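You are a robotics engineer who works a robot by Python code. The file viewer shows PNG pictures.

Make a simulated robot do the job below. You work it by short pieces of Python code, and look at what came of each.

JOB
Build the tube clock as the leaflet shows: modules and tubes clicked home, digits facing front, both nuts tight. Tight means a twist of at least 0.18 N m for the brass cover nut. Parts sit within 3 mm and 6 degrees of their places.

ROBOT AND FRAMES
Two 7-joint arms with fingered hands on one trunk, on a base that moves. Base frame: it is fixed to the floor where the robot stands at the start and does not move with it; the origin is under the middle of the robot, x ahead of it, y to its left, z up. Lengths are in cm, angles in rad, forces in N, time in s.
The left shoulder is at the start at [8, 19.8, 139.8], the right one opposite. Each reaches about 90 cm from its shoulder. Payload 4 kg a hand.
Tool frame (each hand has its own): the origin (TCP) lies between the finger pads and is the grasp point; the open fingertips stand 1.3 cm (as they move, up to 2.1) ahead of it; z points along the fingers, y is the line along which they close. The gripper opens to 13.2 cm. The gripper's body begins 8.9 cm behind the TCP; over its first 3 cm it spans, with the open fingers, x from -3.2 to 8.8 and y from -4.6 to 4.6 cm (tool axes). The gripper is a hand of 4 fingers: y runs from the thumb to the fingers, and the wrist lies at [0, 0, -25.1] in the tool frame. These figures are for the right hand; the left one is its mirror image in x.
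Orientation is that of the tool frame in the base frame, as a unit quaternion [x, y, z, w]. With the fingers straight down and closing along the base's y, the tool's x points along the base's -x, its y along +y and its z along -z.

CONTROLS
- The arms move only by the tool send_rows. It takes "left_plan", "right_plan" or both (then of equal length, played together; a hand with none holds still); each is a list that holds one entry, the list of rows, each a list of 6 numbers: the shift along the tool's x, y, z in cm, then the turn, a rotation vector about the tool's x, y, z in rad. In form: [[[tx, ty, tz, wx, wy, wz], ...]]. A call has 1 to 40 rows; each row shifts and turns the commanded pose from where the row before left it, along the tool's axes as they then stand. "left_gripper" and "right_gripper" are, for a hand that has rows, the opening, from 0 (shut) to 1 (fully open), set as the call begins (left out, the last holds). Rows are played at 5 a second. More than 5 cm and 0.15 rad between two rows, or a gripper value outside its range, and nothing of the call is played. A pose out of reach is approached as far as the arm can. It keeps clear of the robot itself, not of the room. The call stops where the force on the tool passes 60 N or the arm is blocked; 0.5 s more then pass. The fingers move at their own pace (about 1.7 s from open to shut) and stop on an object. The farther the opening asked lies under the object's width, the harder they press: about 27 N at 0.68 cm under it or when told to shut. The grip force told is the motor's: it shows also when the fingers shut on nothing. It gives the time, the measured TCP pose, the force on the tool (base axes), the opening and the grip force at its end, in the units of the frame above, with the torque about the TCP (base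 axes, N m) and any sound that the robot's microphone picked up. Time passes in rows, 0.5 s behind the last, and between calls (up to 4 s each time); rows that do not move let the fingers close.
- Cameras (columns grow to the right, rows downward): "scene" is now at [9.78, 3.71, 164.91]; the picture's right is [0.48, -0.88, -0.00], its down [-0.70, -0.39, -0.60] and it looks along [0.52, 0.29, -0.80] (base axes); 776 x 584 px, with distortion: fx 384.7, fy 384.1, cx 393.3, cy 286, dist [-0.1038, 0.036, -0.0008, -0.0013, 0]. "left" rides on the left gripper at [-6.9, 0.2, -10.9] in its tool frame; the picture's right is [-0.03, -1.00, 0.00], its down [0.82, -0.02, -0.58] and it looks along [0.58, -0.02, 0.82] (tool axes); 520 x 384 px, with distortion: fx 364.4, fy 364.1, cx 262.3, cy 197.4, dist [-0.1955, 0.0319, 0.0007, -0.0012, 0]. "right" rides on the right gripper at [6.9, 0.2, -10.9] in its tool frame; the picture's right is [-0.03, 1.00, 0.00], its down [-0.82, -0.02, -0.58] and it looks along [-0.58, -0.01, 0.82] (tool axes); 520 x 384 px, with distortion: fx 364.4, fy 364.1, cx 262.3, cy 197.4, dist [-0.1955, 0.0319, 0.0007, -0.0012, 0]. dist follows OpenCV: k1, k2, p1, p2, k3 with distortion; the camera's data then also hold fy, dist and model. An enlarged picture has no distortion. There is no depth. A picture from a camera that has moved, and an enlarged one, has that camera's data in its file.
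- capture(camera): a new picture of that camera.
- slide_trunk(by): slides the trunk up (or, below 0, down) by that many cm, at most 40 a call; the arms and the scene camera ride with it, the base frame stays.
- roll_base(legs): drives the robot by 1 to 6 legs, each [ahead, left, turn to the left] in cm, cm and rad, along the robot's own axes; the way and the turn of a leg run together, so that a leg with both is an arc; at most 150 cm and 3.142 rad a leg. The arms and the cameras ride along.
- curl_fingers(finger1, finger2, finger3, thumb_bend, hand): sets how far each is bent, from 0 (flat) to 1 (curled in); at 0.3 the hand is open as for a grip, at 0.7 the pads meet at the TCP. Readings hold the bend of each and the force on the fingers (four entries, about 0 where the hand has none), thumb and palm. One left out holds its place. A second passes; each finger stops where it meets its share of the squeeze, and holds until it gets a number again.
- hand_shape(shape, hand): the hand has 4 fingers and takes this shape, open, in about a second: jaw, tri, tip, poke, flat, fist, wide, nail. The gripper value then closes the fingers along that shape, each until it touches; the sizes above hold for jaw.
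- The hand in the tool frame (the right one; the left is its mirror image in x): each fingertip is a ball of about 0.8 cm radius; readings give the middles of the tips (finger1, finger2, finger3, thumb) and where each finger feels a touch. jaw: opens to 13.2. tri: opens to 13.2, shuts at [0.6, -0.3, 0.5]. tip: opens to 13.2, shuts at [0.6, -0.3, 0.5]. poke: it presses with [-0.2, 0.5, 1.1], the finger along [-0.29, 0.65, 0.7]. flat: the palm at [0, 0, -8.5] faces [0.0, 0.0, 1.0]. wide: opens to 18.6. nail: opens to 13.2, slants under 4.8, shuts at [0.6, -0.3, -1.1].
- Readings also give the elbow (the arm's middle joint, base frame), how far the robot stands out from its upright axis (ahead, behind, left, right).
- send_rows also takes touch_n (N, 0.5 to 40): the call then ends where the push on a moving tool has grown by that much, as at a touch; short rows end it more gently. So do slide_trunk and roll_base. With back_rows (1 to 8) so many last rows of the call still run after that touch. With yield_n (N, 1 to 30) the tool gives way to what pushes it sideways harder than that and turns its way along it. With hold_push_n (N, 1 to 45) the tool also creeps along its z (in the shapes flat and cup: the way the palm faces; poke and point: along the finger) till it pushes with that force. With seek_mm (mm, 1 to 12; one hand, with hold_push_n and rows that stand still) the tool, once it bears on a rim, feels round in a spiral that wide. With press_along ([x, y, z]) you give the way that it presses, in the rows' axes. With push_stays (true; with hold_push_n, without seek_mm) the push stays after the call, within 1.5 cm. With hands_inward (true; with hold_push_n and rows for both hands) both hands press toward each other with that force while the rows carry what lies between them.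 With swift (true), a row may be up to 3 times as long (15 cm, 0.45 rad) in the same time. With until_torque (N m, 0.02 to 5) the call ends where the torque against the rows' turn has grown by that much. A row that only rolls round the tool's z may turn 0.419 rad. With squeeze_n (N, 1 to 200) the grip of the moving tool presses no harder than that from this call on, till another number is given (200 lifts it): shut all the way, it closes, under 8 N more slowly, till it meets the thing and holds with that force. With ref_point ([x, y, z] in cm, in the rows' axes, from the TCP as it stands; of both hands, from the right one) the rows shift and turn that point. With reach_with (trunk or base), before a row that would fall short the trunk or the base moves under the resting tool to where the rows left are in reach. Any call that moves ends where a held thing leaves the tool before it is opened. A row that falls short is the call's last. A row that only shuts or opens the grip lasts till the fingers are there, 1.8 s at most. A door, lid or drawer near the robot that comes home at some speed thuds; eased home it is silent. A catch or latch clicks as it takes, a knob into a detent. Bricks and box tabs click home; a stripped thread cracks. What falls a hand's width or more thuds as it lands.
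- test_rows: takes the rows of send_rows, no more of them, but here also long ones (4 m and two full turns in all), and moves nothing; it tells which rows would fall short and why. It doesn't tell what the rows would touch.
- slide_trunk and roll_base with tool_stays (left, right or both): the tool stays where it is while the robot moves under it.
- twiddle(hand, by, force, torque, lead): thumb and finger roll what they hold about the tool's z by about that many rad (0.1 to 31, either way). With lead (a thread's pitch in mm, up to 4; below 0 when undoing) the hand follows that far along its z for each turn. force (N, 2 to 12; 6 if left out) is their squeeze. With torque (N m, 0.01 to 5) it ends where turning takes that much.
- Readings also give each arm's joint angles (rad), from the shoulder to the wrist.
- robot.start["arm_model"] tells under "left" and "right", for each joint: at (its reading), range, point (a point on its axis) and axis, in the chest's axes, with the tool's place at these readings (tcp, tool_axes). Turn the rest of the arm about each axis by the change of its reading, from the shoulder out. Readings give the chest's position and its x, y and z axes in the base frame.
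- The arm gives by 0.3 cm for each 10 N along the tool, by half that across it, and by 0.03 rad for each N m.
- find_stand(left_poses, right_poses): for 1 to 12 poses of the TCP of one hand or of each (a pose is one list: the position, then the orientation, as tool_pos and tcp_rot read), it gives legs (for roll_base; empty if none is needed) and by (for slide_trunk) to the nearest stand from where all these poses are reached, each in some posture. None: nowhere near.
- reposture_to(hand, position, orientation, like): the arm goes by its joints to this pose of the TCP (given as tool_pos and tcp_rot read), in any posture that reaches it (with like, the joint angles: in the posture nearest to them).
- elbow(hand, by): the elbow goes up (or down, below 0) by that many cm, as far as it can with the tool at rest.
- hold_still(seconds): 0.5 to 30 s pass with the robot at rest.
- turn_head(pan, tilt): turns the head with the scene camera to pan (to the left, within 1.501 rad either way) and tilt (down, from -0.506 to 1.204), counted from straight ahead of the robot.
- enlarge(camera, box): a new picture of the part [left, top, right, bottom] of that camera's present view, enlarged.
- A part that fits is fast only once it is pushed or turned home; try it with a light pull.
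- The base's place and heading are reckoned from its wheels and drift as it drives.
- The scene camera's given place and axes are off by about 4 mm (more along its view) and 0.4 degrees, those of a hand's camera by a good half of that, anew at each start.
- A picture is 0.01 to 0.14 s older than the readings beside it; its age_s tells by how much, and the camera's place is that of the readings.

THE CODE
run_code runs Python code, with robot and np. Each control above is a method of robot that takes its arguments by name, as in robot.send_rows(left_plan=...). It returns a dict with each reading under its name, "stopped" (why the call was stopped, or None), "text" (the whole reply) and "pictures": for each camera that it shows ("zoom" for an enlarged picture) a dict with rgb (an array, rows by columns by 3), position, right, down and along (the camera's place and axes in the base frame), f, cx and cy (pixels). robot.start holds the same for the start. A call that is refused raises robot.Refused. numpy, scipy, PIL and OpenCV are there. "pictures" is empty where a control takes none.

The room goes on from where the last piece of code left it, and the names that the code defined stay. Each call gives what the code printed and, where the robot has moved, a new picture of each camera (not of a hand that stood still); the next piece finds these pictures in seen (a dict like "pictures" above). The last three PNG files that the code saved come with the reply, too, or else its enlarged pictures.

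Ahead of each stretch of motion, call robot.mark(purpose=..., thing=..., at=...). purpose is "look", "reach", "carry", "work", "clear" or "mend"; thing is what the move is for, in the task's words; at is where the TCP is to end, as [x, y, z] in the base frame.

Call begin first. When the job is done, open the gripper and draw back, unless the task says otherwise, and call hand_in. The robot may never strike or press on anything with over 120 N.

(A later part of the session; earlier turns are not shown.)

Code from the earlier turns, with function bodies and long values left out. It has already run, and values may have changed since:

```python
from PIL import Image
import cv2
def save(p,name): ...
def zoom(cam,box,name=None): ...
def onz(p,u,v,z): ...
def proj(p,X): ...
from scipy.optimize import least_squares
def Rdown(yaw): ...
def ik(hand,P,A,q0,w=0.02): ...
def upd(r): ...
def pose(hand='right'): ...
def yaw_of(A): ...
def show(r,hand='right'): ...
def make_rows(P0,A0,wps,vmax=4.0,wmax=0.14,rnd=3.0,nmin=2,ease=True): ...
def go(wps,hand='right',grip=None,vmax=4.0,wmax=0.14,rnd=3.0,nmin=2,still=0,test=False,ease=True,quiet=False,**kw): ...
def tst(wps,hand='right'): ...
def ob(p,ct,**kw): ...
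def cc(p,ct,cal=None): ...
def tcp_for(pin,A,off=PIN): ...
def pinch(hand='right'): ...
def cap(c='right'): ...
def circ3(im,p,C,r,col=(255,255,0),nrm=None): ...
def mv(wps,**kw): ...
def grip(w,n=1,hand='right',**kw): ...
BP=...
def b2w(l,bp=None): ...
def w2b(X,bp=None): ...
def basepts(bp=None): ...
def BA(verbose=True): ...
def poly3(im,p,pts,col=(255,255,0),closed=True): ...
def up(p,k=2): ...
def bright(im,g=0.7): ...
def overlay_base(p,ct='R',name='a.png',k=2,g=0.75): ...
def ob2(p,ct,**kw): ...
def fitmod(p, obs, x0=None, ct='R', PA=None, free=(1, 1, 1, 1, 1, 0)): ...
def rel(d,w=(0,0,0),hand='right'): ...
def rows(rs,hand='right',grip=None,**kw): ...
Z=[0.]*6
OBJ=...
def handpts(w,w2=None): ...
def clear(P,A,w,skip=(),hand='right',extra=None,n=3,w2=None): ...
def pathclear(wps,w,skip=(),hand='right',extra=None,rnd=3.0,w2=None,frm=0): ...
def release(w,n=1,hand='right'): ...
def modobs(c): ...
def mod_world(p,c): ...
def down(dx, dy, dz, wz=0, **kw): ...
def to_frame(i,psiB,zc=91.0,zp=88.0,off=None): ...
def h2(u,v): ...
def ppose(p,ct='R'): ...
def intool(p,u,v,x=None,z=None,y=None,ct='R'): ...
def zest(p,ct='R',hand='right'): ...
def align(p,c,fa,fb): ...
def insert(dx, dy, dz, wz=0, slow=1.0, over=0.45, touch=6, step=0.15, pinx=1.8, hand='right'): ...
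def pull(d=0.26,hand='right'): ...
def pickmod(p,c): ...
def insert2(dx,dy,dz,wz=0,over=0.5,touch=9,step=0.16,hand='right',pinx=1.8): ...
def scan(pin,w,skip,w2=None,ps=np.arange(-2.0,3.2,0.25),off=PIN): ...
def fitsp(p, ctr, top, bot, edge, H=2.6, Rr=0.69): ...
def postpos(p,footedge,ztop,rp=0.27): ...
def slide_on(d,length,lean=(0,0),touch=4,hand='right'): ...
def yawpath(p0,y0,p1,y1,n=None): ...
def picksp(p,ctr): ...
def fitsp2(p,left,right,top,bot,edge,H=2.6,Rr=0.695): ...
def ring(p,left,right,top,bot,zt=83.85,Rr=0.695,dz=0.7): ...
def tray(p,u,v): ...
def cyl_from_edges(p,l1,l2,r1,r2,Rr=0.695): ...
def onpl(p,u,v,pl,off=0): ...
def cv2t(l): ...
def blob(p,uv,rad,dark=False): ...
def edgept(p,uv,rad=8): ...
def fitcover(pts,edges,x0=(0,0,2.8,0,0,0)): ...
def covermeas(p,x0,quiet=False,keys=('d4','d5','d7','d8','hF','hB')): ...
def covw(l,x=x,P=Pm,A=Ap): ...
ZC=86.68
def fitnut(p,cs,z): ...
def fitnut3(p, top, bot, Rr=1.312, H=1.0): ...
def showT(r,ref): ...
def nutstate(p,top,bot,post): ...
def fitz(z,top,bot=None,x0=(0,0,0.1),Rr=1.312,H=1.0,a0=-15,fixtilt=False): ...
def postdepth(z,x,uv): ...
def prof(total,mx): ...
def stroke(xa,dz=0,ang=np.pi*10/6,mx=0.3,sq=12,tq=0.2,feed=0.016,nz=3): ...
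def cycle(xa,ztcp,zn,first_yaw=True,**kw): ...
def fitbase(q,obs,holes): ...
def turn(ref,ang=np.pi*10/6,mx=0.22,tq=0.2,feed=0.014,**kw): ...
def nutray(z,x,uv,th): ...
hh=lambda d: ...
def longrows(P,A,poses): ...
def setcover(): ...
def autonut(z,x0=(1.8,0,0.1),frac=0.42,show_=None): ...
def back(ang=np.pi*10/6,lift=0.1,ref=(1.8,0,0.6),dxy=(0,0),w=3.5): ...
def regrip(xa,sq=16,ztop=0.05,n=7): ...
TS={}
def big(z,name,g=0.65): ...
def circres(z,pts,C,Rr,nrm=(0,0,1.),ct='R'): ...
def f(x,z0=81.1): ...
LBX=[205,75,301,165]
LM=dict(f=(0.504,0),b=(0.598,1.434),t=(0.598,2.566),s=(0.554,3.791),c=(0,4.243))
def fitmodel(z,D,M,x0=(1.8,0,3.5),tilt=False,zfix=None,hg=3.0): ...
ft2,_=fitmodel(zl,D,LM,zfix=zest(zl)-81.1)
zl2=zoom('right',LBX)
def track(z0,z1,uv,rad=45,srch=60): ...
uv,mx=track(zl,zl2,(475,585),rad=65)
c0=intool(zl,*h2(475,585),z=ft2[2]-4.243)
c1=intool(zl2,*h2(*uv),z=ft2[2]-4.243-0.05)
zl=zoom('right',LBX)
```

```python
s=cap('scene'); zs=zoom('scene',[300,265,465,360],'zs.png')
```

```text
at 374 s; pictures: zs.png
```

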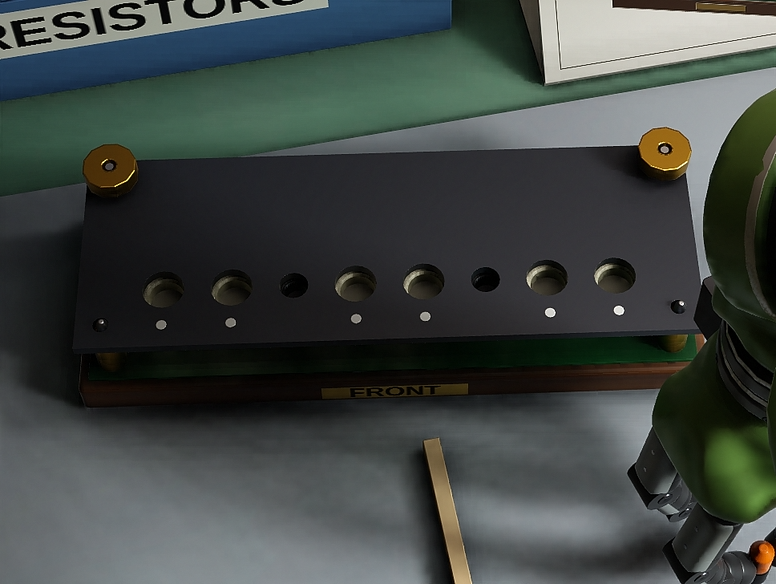

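```python
q=cc(zs,'S')
xb_=fitbase(q,{'BLt':(109,167),'BRt':(665,149),'FLt':(99,321),'FRt':(679,303)},{1:(163.5,289.5),2:(231.5,287.5),3:(293.5,285.5),4:(355.5,284),5:(423.5,281.5),6:(485,279.5),7:(547,277.5),8:(614.5,275.5)})
BP.update(x0=float(xb_[0]),y0=float(xb_[1]),th=float(xb_[2])); B=basepts(); setcover()
for k in ('BL','BR'): OBJ[k]=(B[k+'t'][0],B[k+'t'][1],1.35,88.1)
del OBJ['lampA']
FO=np.array([1.76,0.0,3.55]); psiP=0.40
Pv=tcp_for([*B['s3'][:2],ZC+0.85],psiP,off=FO); print(Pv)
P,A=pose()
wps=[(P+[0.4,0.3,4.0],psiP),(P+[3,6,7.6],psiP),(Pv+[-1,-2,0.8],psiP),(Pv,psiP)]
print(pathclear(wps,1.1,w2=0,extra=[[1.8,0,z,0.6] for z in (0,1,2,3)]))
robot.mark(purpose='carry',thing='orange lamp',at=[float(v) for v in Pv-[0,0,2.3]])
r=mv(wps,vmax=3.5)
p=cap('right'); save(up(p),'b.png')
zl=zoom('right',[195,50,311,165]); big(zl,'a.png',0.5)
```

```text
[75.828 43.281 -0.021] [-0.6  0.6 -2.   2.2  0.6  1.4  0.3  1.3 -0.3 -0.6  0.4 -0.7  0.4 -0.6  0.1 -1.   0.2 -0.6  0.3 -0.5 -0.1 -0.4  0.6 -0.5]
[77.544 48.452 91.08 ]
[(0.8, 'cov-1_2'), (0.8, 'cov-1_5'), (0.8, 'cov2_5'), (1.36, 'cov2_2')]
t 377.1 stop: None | P [77.45 48.39 91.21] yaw 0.397 z [-0.006  0.001 -1.   ] | F [-0.2, 0.7, -0.3] T [-0.02, -0.01, -0.01] w 0.27 g 12.8 ff [11.5, 0.0, 0.0, 0.1, 11.6, 0.1]
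   tips [[1.82, 1.04, 0.53], [-1.8, 0.47, 0.47], [-1.78, -0.49, 0.59], [1.82, -1.13, 0.51]] q [-0.34, 0.274, 0.579, 1.042, 2.211, 2.433, 0.728] chest [22.9, 43.58, 134.73]
   >> ['right_touch: [[1.94, 0.49, 0.47], -, -, [1.74, -0.59, 0.5]]', "right joints allow a turn about the tool's z of: [2.269, -4.014]"]
at 377 s; pictures: scene, right, b.png, a.png
```

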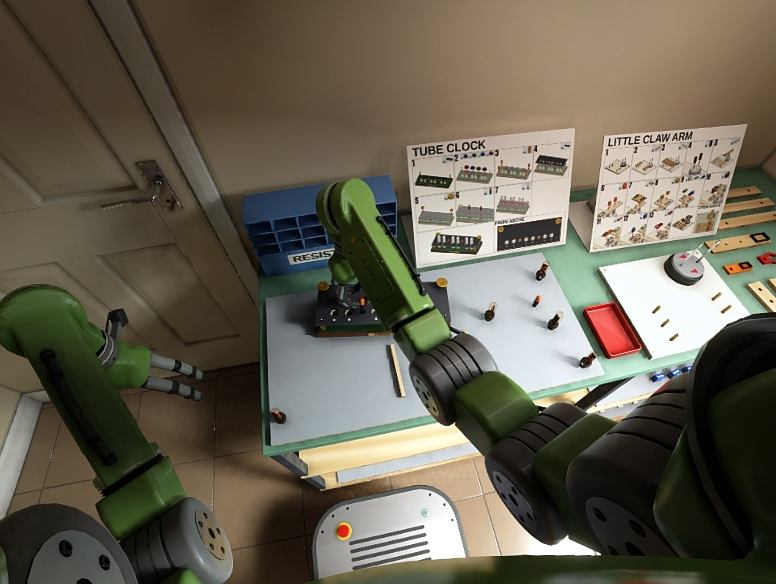

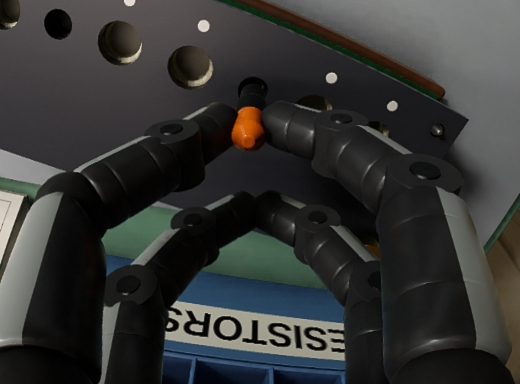

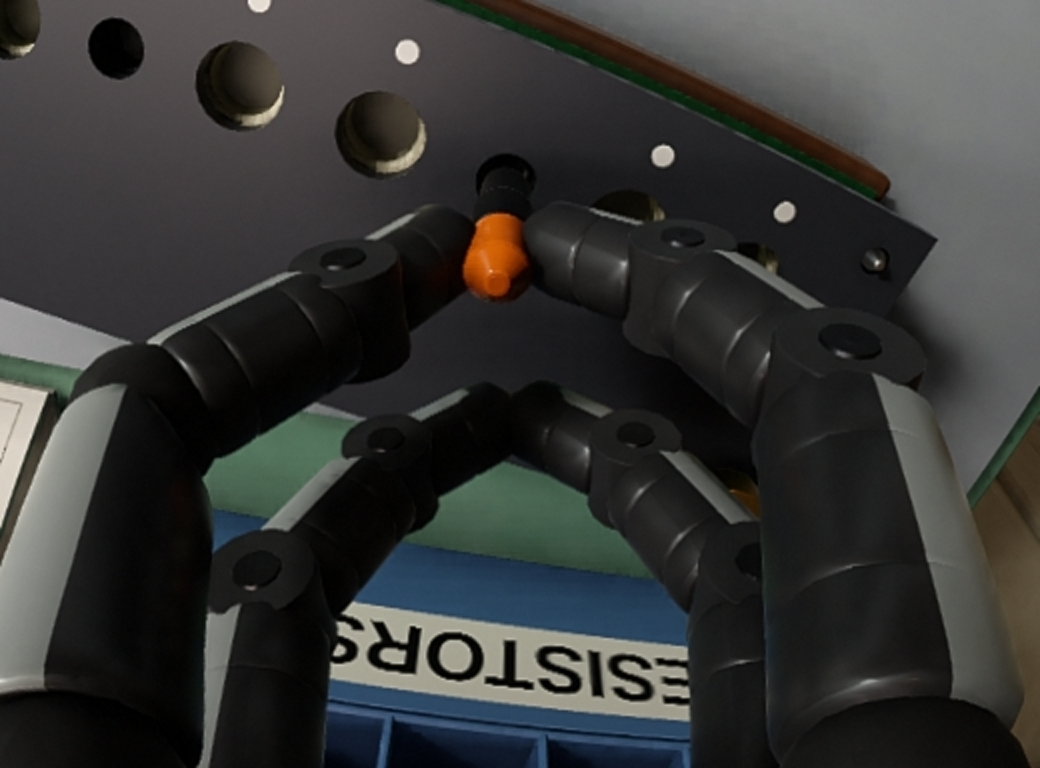

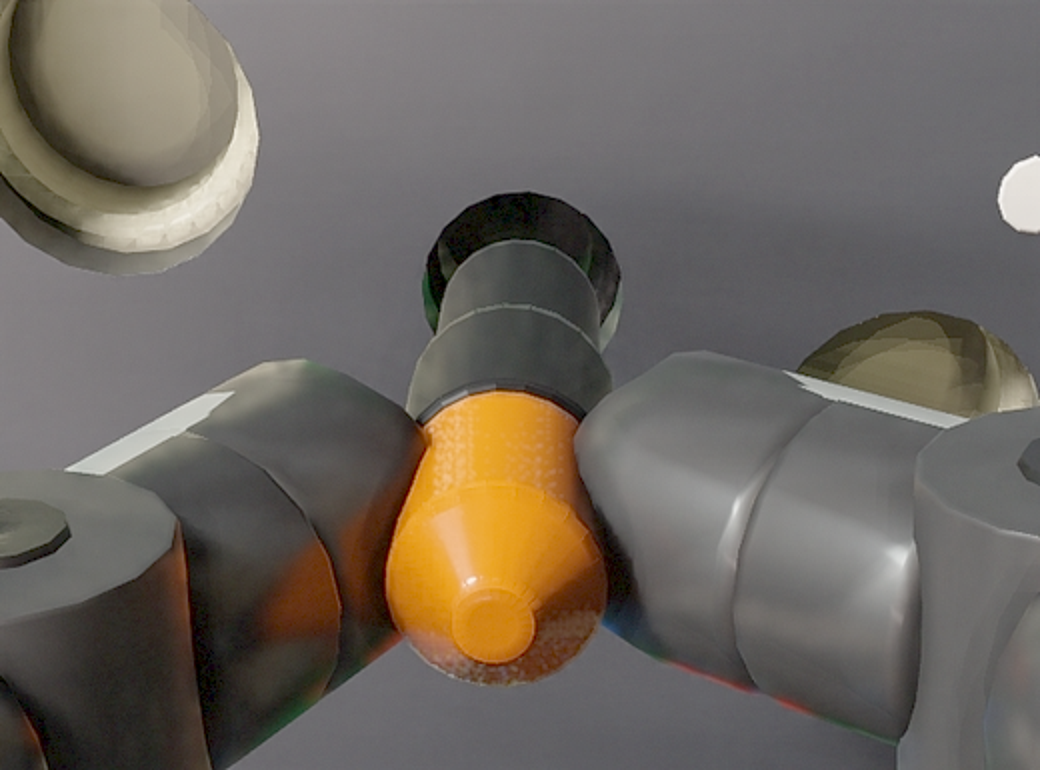

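```python
q=cc(zs,'S'); Dw=np.array([w2b(onz(q,*uv,ZC)) for uv in [(161.5,325),(231,322.5),(356.5,318.5),(425.5,316.5),(550,313),(619,310.5)]]); Hw=np.array([w2b(onz(q,*uv,ZC)) for uv in [(163.5,289.5),(231.5,287.5),(355.5,284),(423.5,281.5),(547,277.5),(614.5,275.5)]]); print(Dw-Hw,Hw)
SY={1:BP['d'],2:BP['c'],3:BP['b'],4:BP['a'],5:-BP['a'],6:-BP['b'],7:-BP['c'],8:-BP['d']}
DX=float((Dw-Hw)[:,0].mean())
def coverfit(p,dots,rims=None,zr_=None):
    # dots: {i:(u,v) in 2x picture}; rims {i:[pts in 2x of zoom zr_]}; returns local->tool map
    P,A=ppose(p); q=cc(p,'R'); obs={i:blob(p,h2(*uv),10) for i,uv in dots.items()}
    def W(x,lx,ly): c,s=np.cos(x[2]),np.sin(x[2]); return np.array([x[0]+c*lx-s*ly,x[1]+s*lx+c*ly,x[3]])
    def f(x):
        e=[]
        for i,uv in obs.items(): e+=list((proj(q,W(x,DX,SY[i]))-uv)*15/p['f'])
        for i,pts in (rims or {}).items(): e+=circres(zr_,pts,W(x,0,SY[i])+ppose(zr_)[0]-P,x[4] if i in(3,6) else x[5])
        return np.r_[e,(x[4]-.68)*.3,(x[5]-.965)*.3]
    s_=least_squares(f,[BP['x0'],BP['y0'],BP['th'],ZC,.68,.965]); x=s_.x
    print('cover',x,'rms %.3f'%np.sqrt((s_.fun**2).mean()),'z by zest %.2f'%(x[3]+zest(p)-P[2]))
    return (lambda i:A.T@(W(x,0,SY[i])-P)),A.T@np.array([-np.cos(x[2]),-np.sin(x[2]),0]),x
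H,front,xc=coverfit(p,{4:(407,52),2:(662,156),1:(785,212)},{3:[(520,192),(470,204),(435,240),(422,290),(433,330),(575,207),(610,243),(622,285),(612,338)]},zl)
D=dict(f=[(520,239),(480,249),(450,278),(440,310),(560,250),(588,276),(599,310)],b=[(512,306),(470,315),(440,335),(418,365),(555,316),(585,338),(605,365)],t=[(502,383),(455,395),(418,420),(550,396),(584,420)],s=[(497,483),(425,510),(386,580),(430,664),(495,686),(570,660),(607,580),(587,530),(552,497)],c=[(493,627)])
ft,ax=fitmodel(zl,D,LM,tilt=True); print('hole',H(3),'delta',H(3)-ft)
```

```text
[[-1.893 -0.003  0.   ]
 [-1.87  -0.032  0.   ]
 [-1.849 -0.029  0.   ]
 [-1.879 -0.035  0.   ]
 [-1.909 -0.007  0.   ]
 [-1.887 -0.038  0.   ]] [[ -0.032  10.578  86.68 ]
 [ -0.038   7.403  86.68 ]
 [ -0.056   1.603  86.68 ]
 [ -0.034  -1.585  86.68 ]
 [ -0.024  -7.387  86.68 ]
 [ -0.028 -10.564  86.68 ]]
cover [75.886 43.262 -0.017 86.684  0.671  0.965] rms 0.012 z by zest 86.66
foot [ 1.797 -0.04   3.564] grip pt [ 1.75  -0.066  0.564] axis(tool) [-0.016 -0.009 -1.   ] lean(world) [ 0.023 -0.004] rms 0.008 foot z 87.67
hole [ 1.642 -0.063  4.586] delta [-0.155 -0.023  1.023]
at 377 s; pictures: none, as the robot has not moved
```

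```python
r=rows([[-0.1,-0.02,0.35,0,0,0],[-0.05,0,0.5,0,0,0],[0,0,0.35,0,0,0]],touch_n=4)
p=cap('right'); save(up(p),'b.png')
zl=zoom('right',[195,50,311,165]); big(zl,'a.png',0.5)
```

```text
t 378.2 stop: None | P [77.67 48.5  90.05] yaw 0.397 z [-0.006  0.001 -1.   ] | F [0.3, -0.7, 0.9] T [0.0, -0.05, -0.02] w 0.27 g 12.8 ff [11.5, 0.1, 0.0, 0.1, 11.6, 0.1]
   tips [[1.82, 1.04, 0.53], [-1.8, 0.47, 0.47], [-1.78, -0.49, 0.59], [1.82, -1.13, 0.51]] q [-0.337, 0.29, 0.536, 1.04, 2.25, 2.379, 0.764] chest [22.89, 43.56, 134.73]
   >> ['right_touch: [[1.95, 0.44, 0.55], -, -, [1.76, -0.61, 0.5]]', "right joints allow a turn about the tool's z of: [2.269, -4.014]"]
at 378 s; pictures: scene, right, b.png, a.png
```

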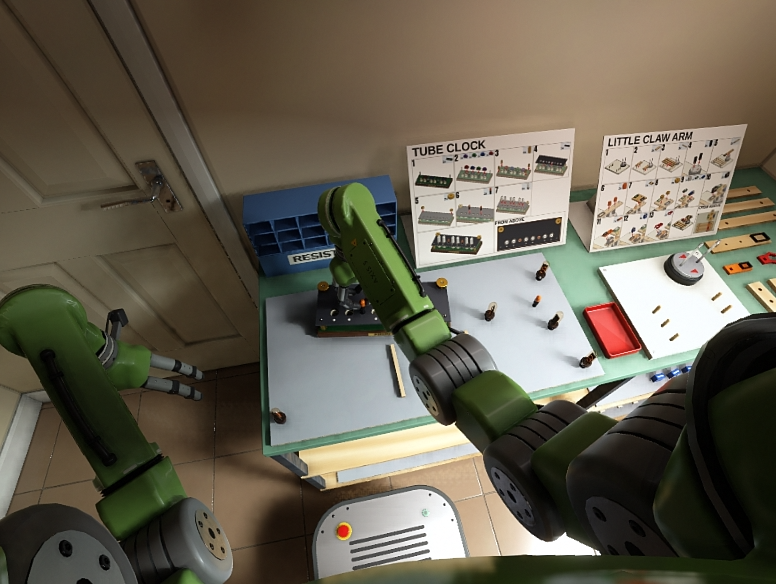

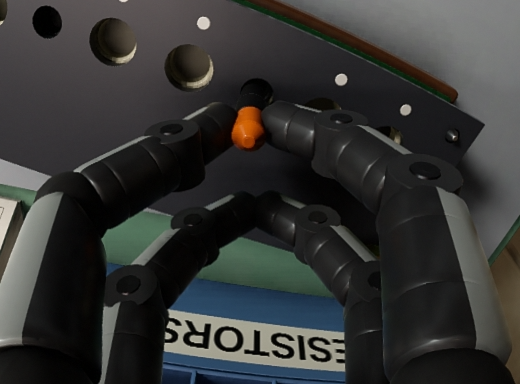

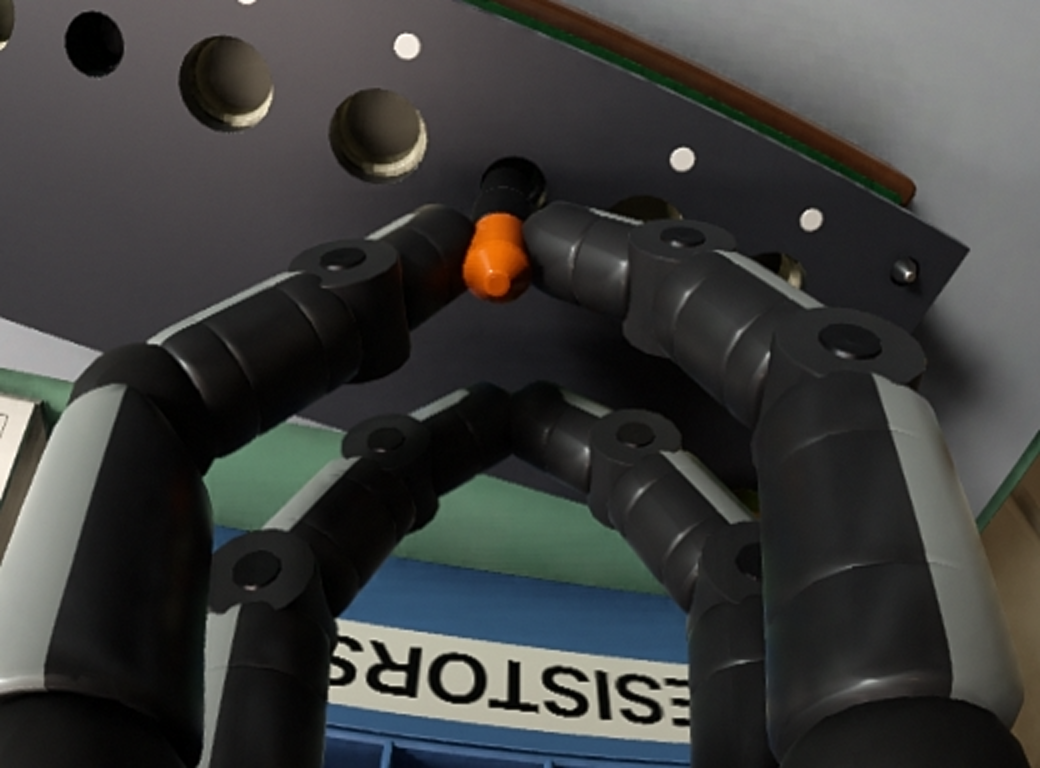

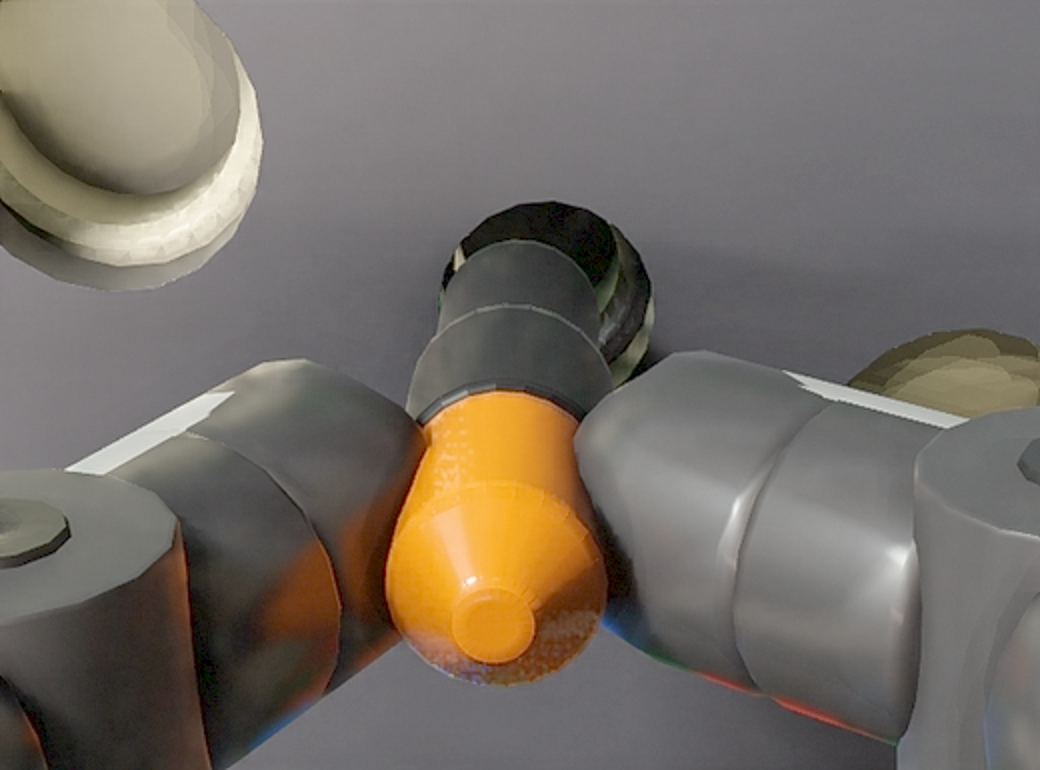

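```python
H,front,xc=coverfit(p,{4:(406,46),2:(682,159),1:(811,219)},{3:[(550,201),(500,211),(460,242),(441,285),(605,217),(640,255),(654,300),(645,345)]},zl)
print('hole',H(3),'delta',H(3)-ft)
```

```text
cover [75.845 43.286 -0.018 86.491  0.667  0.965] rms 0.011 z by zest 86.56
hole [1.926 0.126 3.421] delta [ 0.129  0.166 -0.142]
at 378 s; pictures: none, as the robot has not moved
```

```python
robot.mark(purpose='work',thing='orange lamp',at=[77.5,48.45,88.7])
r=rows([[0.06,0.08,0.05,0,0,0],[0.05,0.06,0.12,0,0,0]]+[[0,0,0.14,0,0,0]]*11,touch_n=9)
p=cap('right'); save(up(p),'b.png')
zl=zoom('right',[195,50,311,165]); big(zl,'a.png',0.5); print(zest(zl))
```

```text
t 381.1 stop: None | P [77.6  48.5  88.58] yaw 0.397 z [-0.004 -0.001 -1.   ] | F [-1.6, -3.3, 8.0] T [-0.12, 0.15, 0.05] w 0.26 g 12.8 ff [12.4, 0.1, 0.1, 0.0, 15.8, 0.1]
   tips [[1.82, 1.04, 0.53], [-1.8, 0.47, 0.47], [-1.78, -0.49, 0.59], [1.93, -1.09, 0.57]] q [-0.342, 0.305, 0.487, 1.037, 2.292, 2.316, 0.81] chest [22.79, 43.5, 134.73]
   >> ['right_touch: [[1.93, 0.51, 0.53], -, -, [1.77, -0.67, 0.57]]', "right joints allow a turn about the tool's z of: [2.269, -4.014]", 'heard: snap']
88.66713525370632
at 381 s; pictures: scene, right, b.png, a.png
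```

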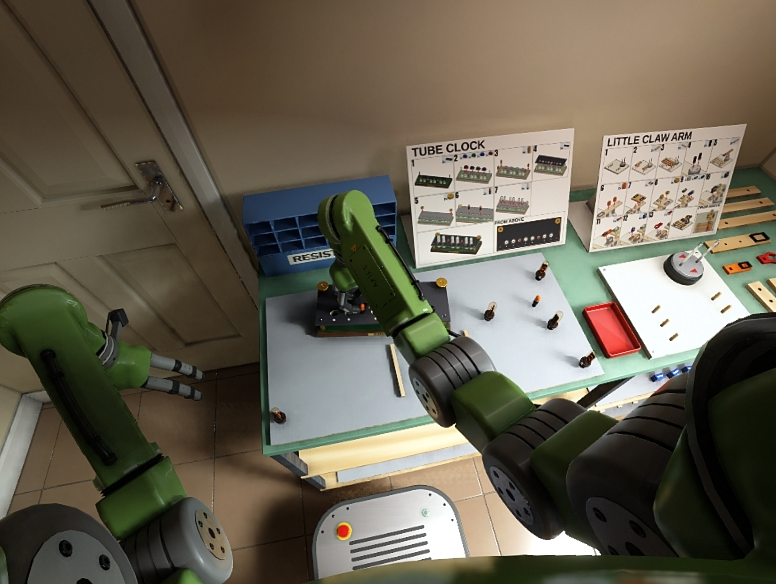

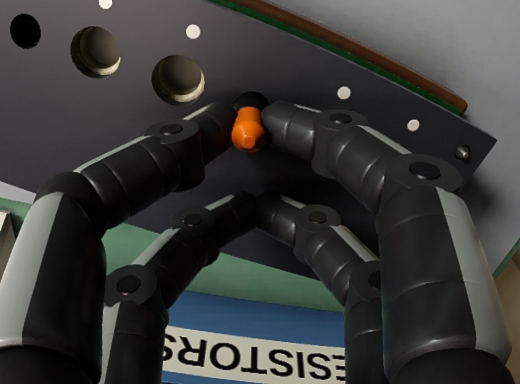

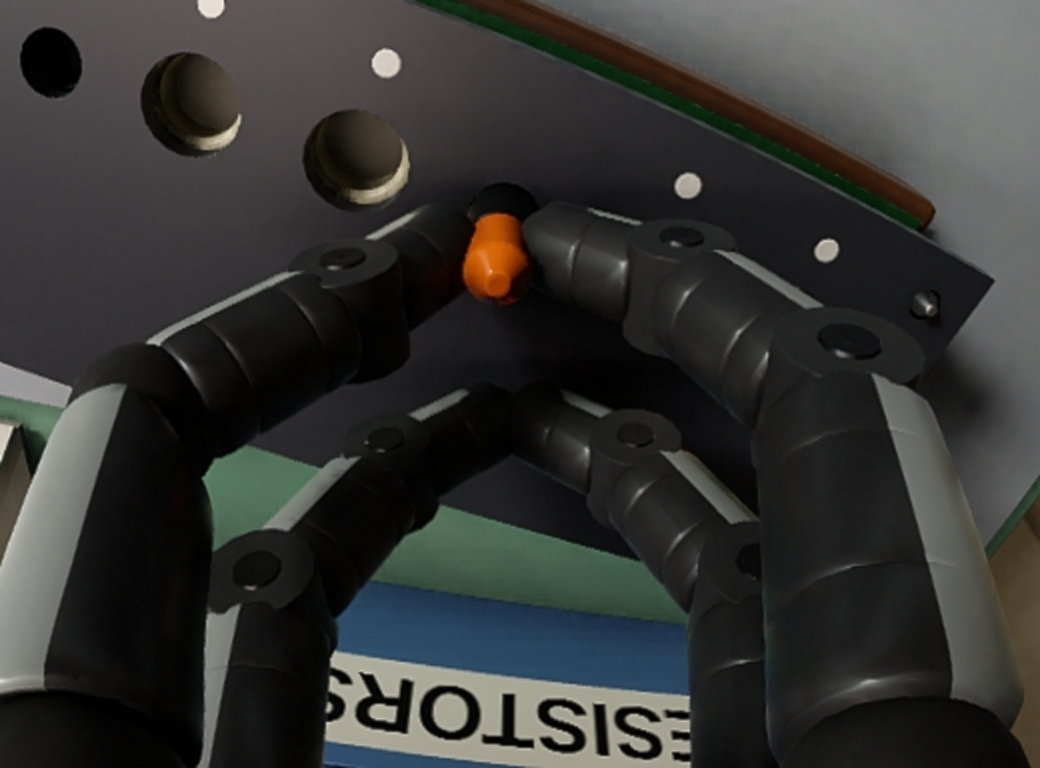

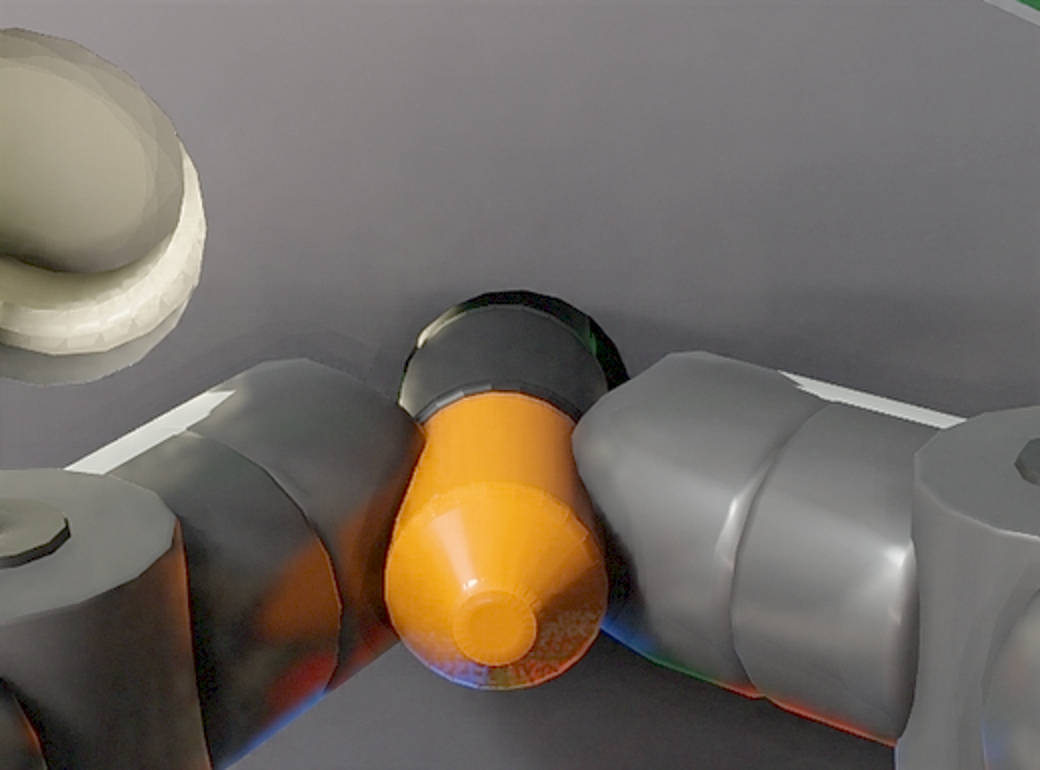

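```python
r=pull(0.36)
p=cap('right'); H,front,xc=coverfit(p,{4:(390,58),2:(686,178),1:(822,243)}); print(H(3))
```

```text
t 382.2 stop: None | P [77.59 48.5  88.62] yaw 0.399 z [-0.006 -0.001 -1.   ] | F [-0.6, -2.6, 2.8] T [-0.07, 0.06, 0.02] w 0.26 g 13.0 ff [11.6, 0.1, 0.0, 0.1, 14.1, 0.1]
   tips [[1.82, 1.04, 0.53], [-1.8, 0.47, 0.47], [-1.78, -0.49, 0.59], [1.93, -1.09, 0.57]] q [-0.342, 0.302, 0.49, 1.038, 2.288, 2.321, 0.806] chest [22.8, 43.6, 134.65]
   >> ['right_touch: [[1.9, 0.55, 0.49], -, -, [1.79, -0.63, 0.47]]', "right joints allow a turn about the tool's z of: [2.269, -4.014]"]
PULL [-1.11, -2.76, 2.83]
cover [75.89  43.337 -0.02  86.802  0.68   0.965] rms 0.003 z by zest 86.71
[ 1.887 -0.053  2.001]
at 382 s; pictures: scene
```

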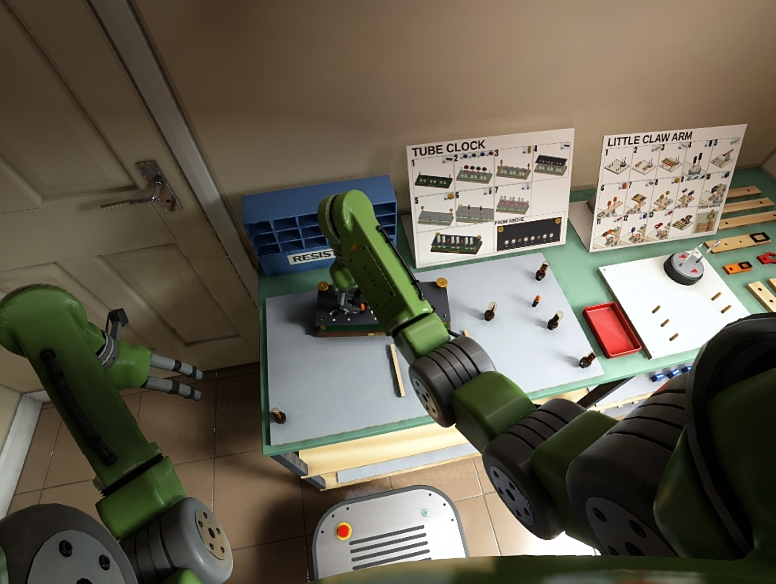

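```python
r=pull(0.26)
p=cap('right'); H,front,xc=coverfit(p,{4:(390,58),2:(686,178),1:(822,243)}); print(H(3))
```

```text
t 383.3 stop: None | P [77.55 48.55 88.72] yaw 0.399 z [-0.004  0.001 -1.   ] | F [0.1, -2.4, -2.9] T [0.0, -0.05, 0.03] w 0.28 g 13.0 ff [10.2, 0.0, 0.1, 0.1, 12.7, 0.1]
   tips [[1.82, 1.04, 0.53], [-1.8, 0.47, 0.47], [-1.78, -0.49, 0.59], [1.86, -1.08, 0.49]] q [-0.342, 0.295, 0.497, 1.045, 2.285, 2.327, 0.803] chest [22.94, 43.56, 134.58]
   >> ['right_touch: [[1.92, 0.52, 0.48], -, -, [1.73, -0.62, 0.51]]', "right joints allow a turn about the tool's z of: [2.269, -4.014]"]
PULL [0.3, -2.13, -2.56]
cover [75.894 43.247 -0.02  86.573  0.68   0.965] rms 0.003 z by zest 86.61
[ 1.842 -0.053  2.07 ]
at 383 s; pictures: scene
```

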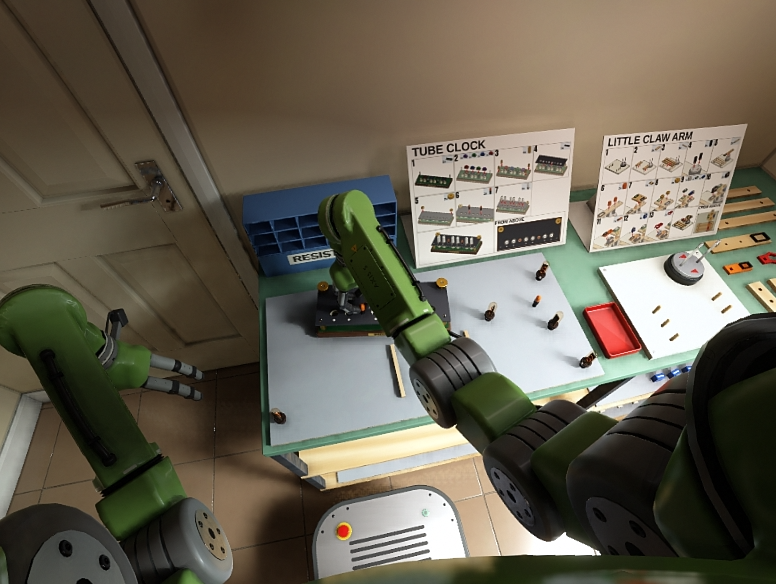

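```python
BP.update(x0=75.88,y0=43.28,th=-0.019); B=basepts()
OBJ['lamp3']=(B['s3'][0],B['s3'][1],0.62,89.35); OBJ['lampB']=(78.45,7.05,0.62,85.4)
lB=np.array([78.45,7.05,84.1]); print(scan(lB,2.8,skip=('lampB',),ps=np.arange(-1.0,2.0,0.25)))
P,A=pose()
robot.mark(purpose='clear',thing='orange lamp',at=[float(P[0]),float(P[1]),91.5])
r=rows([Z,[0,0,-0.1,0,0,0],[0,0,-0.7,0,0,0],[0,0,-1.2,0,0,0]],grip=2.8)
psiL=0.15
P,A=pose()
wps=[(P+[0,-1.5,1.8],0.39),(tcp_for([78.3,12,91.6],psiL),psiL),(tcp_for([*lB[:2],89.5],psiL),psiL),(tcp_for([*lB[:2],87.2],psiL),psiL)]
pc_=pathclear(wps,2.8); print(pc_)
if pc_[0][0]>0.6:
    robot.mark(purpose='reach',thing='orange lamp',at=[float(v) for v in tcp_for(lB,psiL)])
    r=mv(wps)
    p=cap('right'); save(up(p),'b.png')
    zl=zoom('right',[205,55,301,135]); big(zl,'a.png')
```

```text
-1.00:-0.3 -0.75:0.6 -0.50:1.8 -0.25:2.9 0.00:1.9 0.25:0.8 0.50:0.1 0.75:0.6 1.00:1.4 1.25:1.3 1.50:0.7 1.75:-0.2
t 385.6 stop: None | P [77.47 48.63 90.74] yaw 0.397 z [-0.004  0.001 -1.   ] | F [-0.1, 1.0, 0.3] T [0.02, 0.01, 0.05] w 2.84 g 0.1 ff [0.1, 0.0, 0.1, 0.0, 0.0, 0.0]
   tips [[1.72, 2.17, 0.45], [-1.83, 2.16, 0.5], [-1.83, -2.24, 0.5], [1.81, -2.2, 0.51]] q [-0.344, 0.283, 0.559, 1.044, 2.225, 2.414, 0.745] chest [22.89, 43.61, 134.59]
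   >> ["right joints allow a turn about the tool's z of: [2.269, -4.014]"]
[(1.16, 'lamp3'), (1.55, 'lampB'), (1.63, 'T4'), (2.51, 'T3')]
t 389.4 stop: None | P [80.36  7.35 87.76] yaw 0.152 z [ 0.004  0.    -1.   ] | F [0.1, -1.1, 0.4] T [-0.02, 0.01, 0.05] w 2.84 g 0.0 ff [0.0, 0.0, 0.1, 0.1, 0.0, 0.0]
   tips [[1.72, 2.17, 0.45], [-1.83, 2.16, 0.5], [-1.83, -2.24, 0.5], [1.81, -2.2, 0.51]] q [0.511, 0.279, 0.534, 0.967, 2.354, 2.222, 0.264] chest [23.03, 43.49, 135.12]
   >> ["right joints allow a turn about the tool's z of: [2.793, -3.491]"]
at 389 s; pictures: scene, right, b.png, a.png
```

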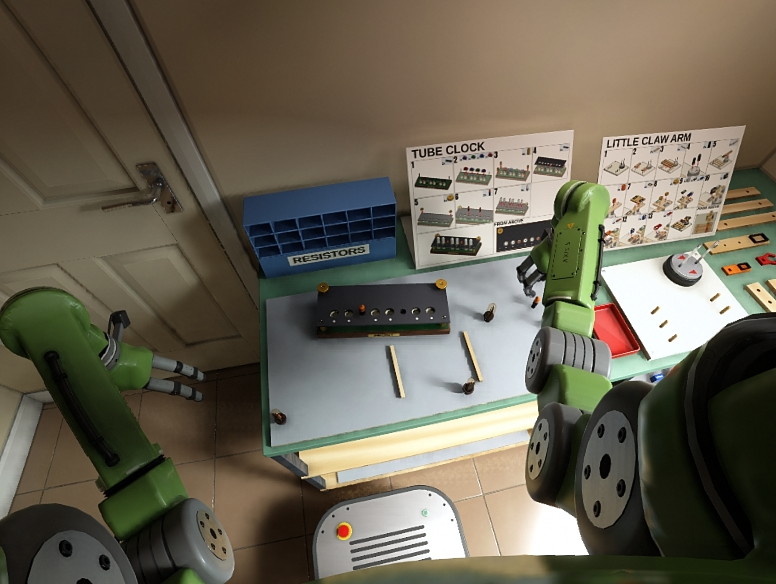

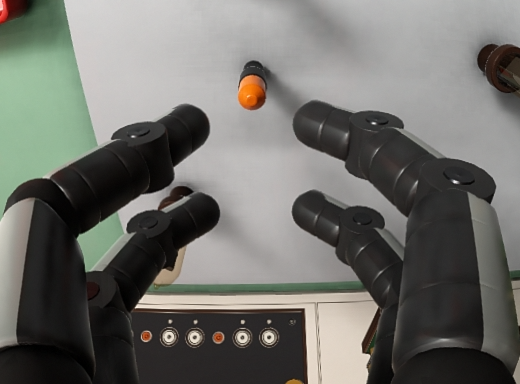

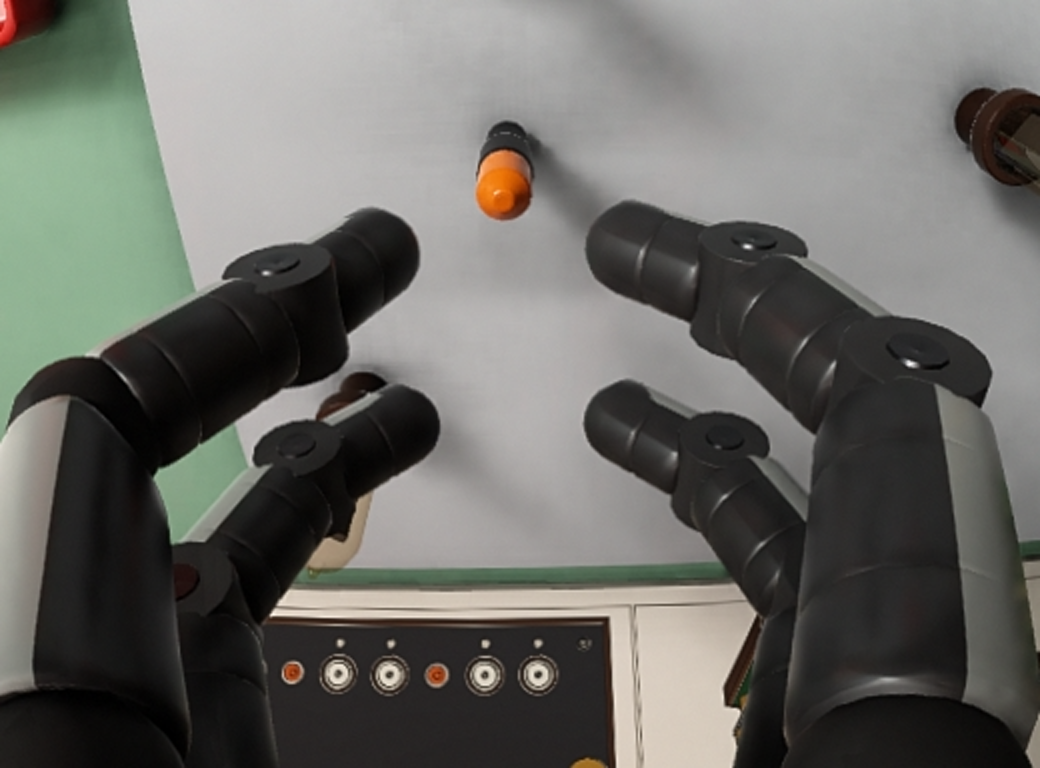

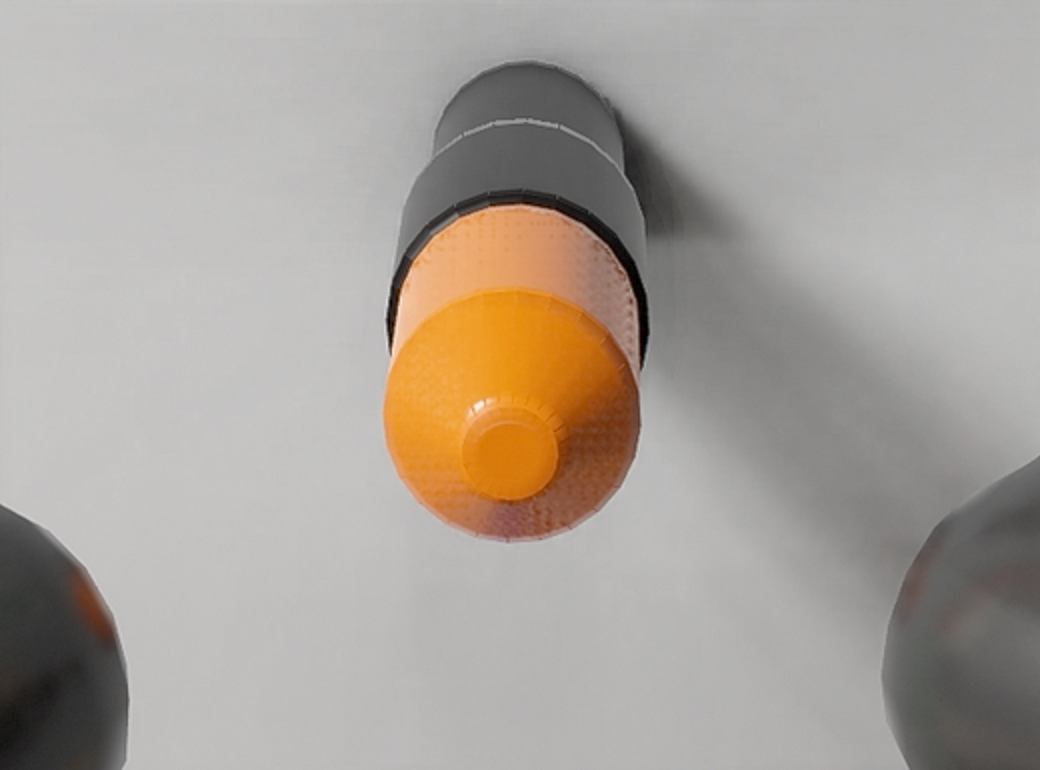

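```python
D=dict(f=[(526,61),(475,76),(443,108),(578,78),(610,112),(623,150)],b=[(521,121),(470,133),(432,159),(575,136),(610,162),(632,192)],t=[(518,189),(450,207),(402,256),(386,320),(590,209),(636,262),(650,330)],s=[(508,288),(425,318),(384,410),(420,503),(512,543),(605,506),(642,420),(606,338),(553,296)],c=[(510,458)])
ft,ax=fitmodel(zl,D,LM,x0=(1.8,0,6.5),zfix=zest(zl)-81.08)
s=cap('scene'); q=cc(s,'S')
for k in ('T1','T2'):
    uv=proj(q,[OBJ[k][0],OBJ[k][1],84.5]); TS[k]=zoom('scene',[uv[0]-18,uv[1]-13.5,uv[0]+18,uv[1]+13.5])
Image.fromarray(np.hstack([bright(TS[k]['rgb'],.6) for k in ('T1','T2')])).save('t.png')
zlf=zoom('right',[130,305,310,365]); big(zlf,'b.png',1)
g=ft+ax*3.0
wz=0.33; n=4; wl=np.array([.4,.4,.2,0]); wd=np.array([.22,.33,.3,.15])
rs=[[float((g[0]-1.8)*a),float(g[1]*a),float((g[2]-0.52)*b),0,0,float(wz*a)] for a,b in zip(wl,wd)]
r=rows(rs,ref_point=[1.8,0,0.5],grip=2.3)
zl=zoom('right',LBX); big(zl,'a.png'); print(zest(zl))
```

```text
foot [ 1.976 -0.057  6.682] grip pt [ 1.963 -0.051  3.682] axis(tool) [-0.005  0.002 -1.   ] lean(world) [0. 0.] rms 0.006 foot z 81.09
t 390.7 stop: None | P [80.31  6.48 84.45] yaw -0.180 z [-0.002  0.004 -1.   ] | F [-1.0, -0.7, -0.3] T [-0.04, -0.02, 0.01] w 2.32 g 0.0 ff [0.1, 0.0, 0.0, 0.0, 0.0, 0.0]
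   tips [[1.84, 1.93, 0.43], [-1.75, 1.96, 0.5], [-1.79, -1.88, 0.48], [1.85, -1.94, 0.44]] q [0.525, 0.332, 0.408, 0.963, 2.423, 2.11, 0.649] chest [23.04, 43.48, 135.12]
   >> ["right joints allow a turn about the tool's z of: [2.269, -3.84]"]
84.51275886932515
at 391 s; pictures: scene, right, t.png, b.png, a.png
```

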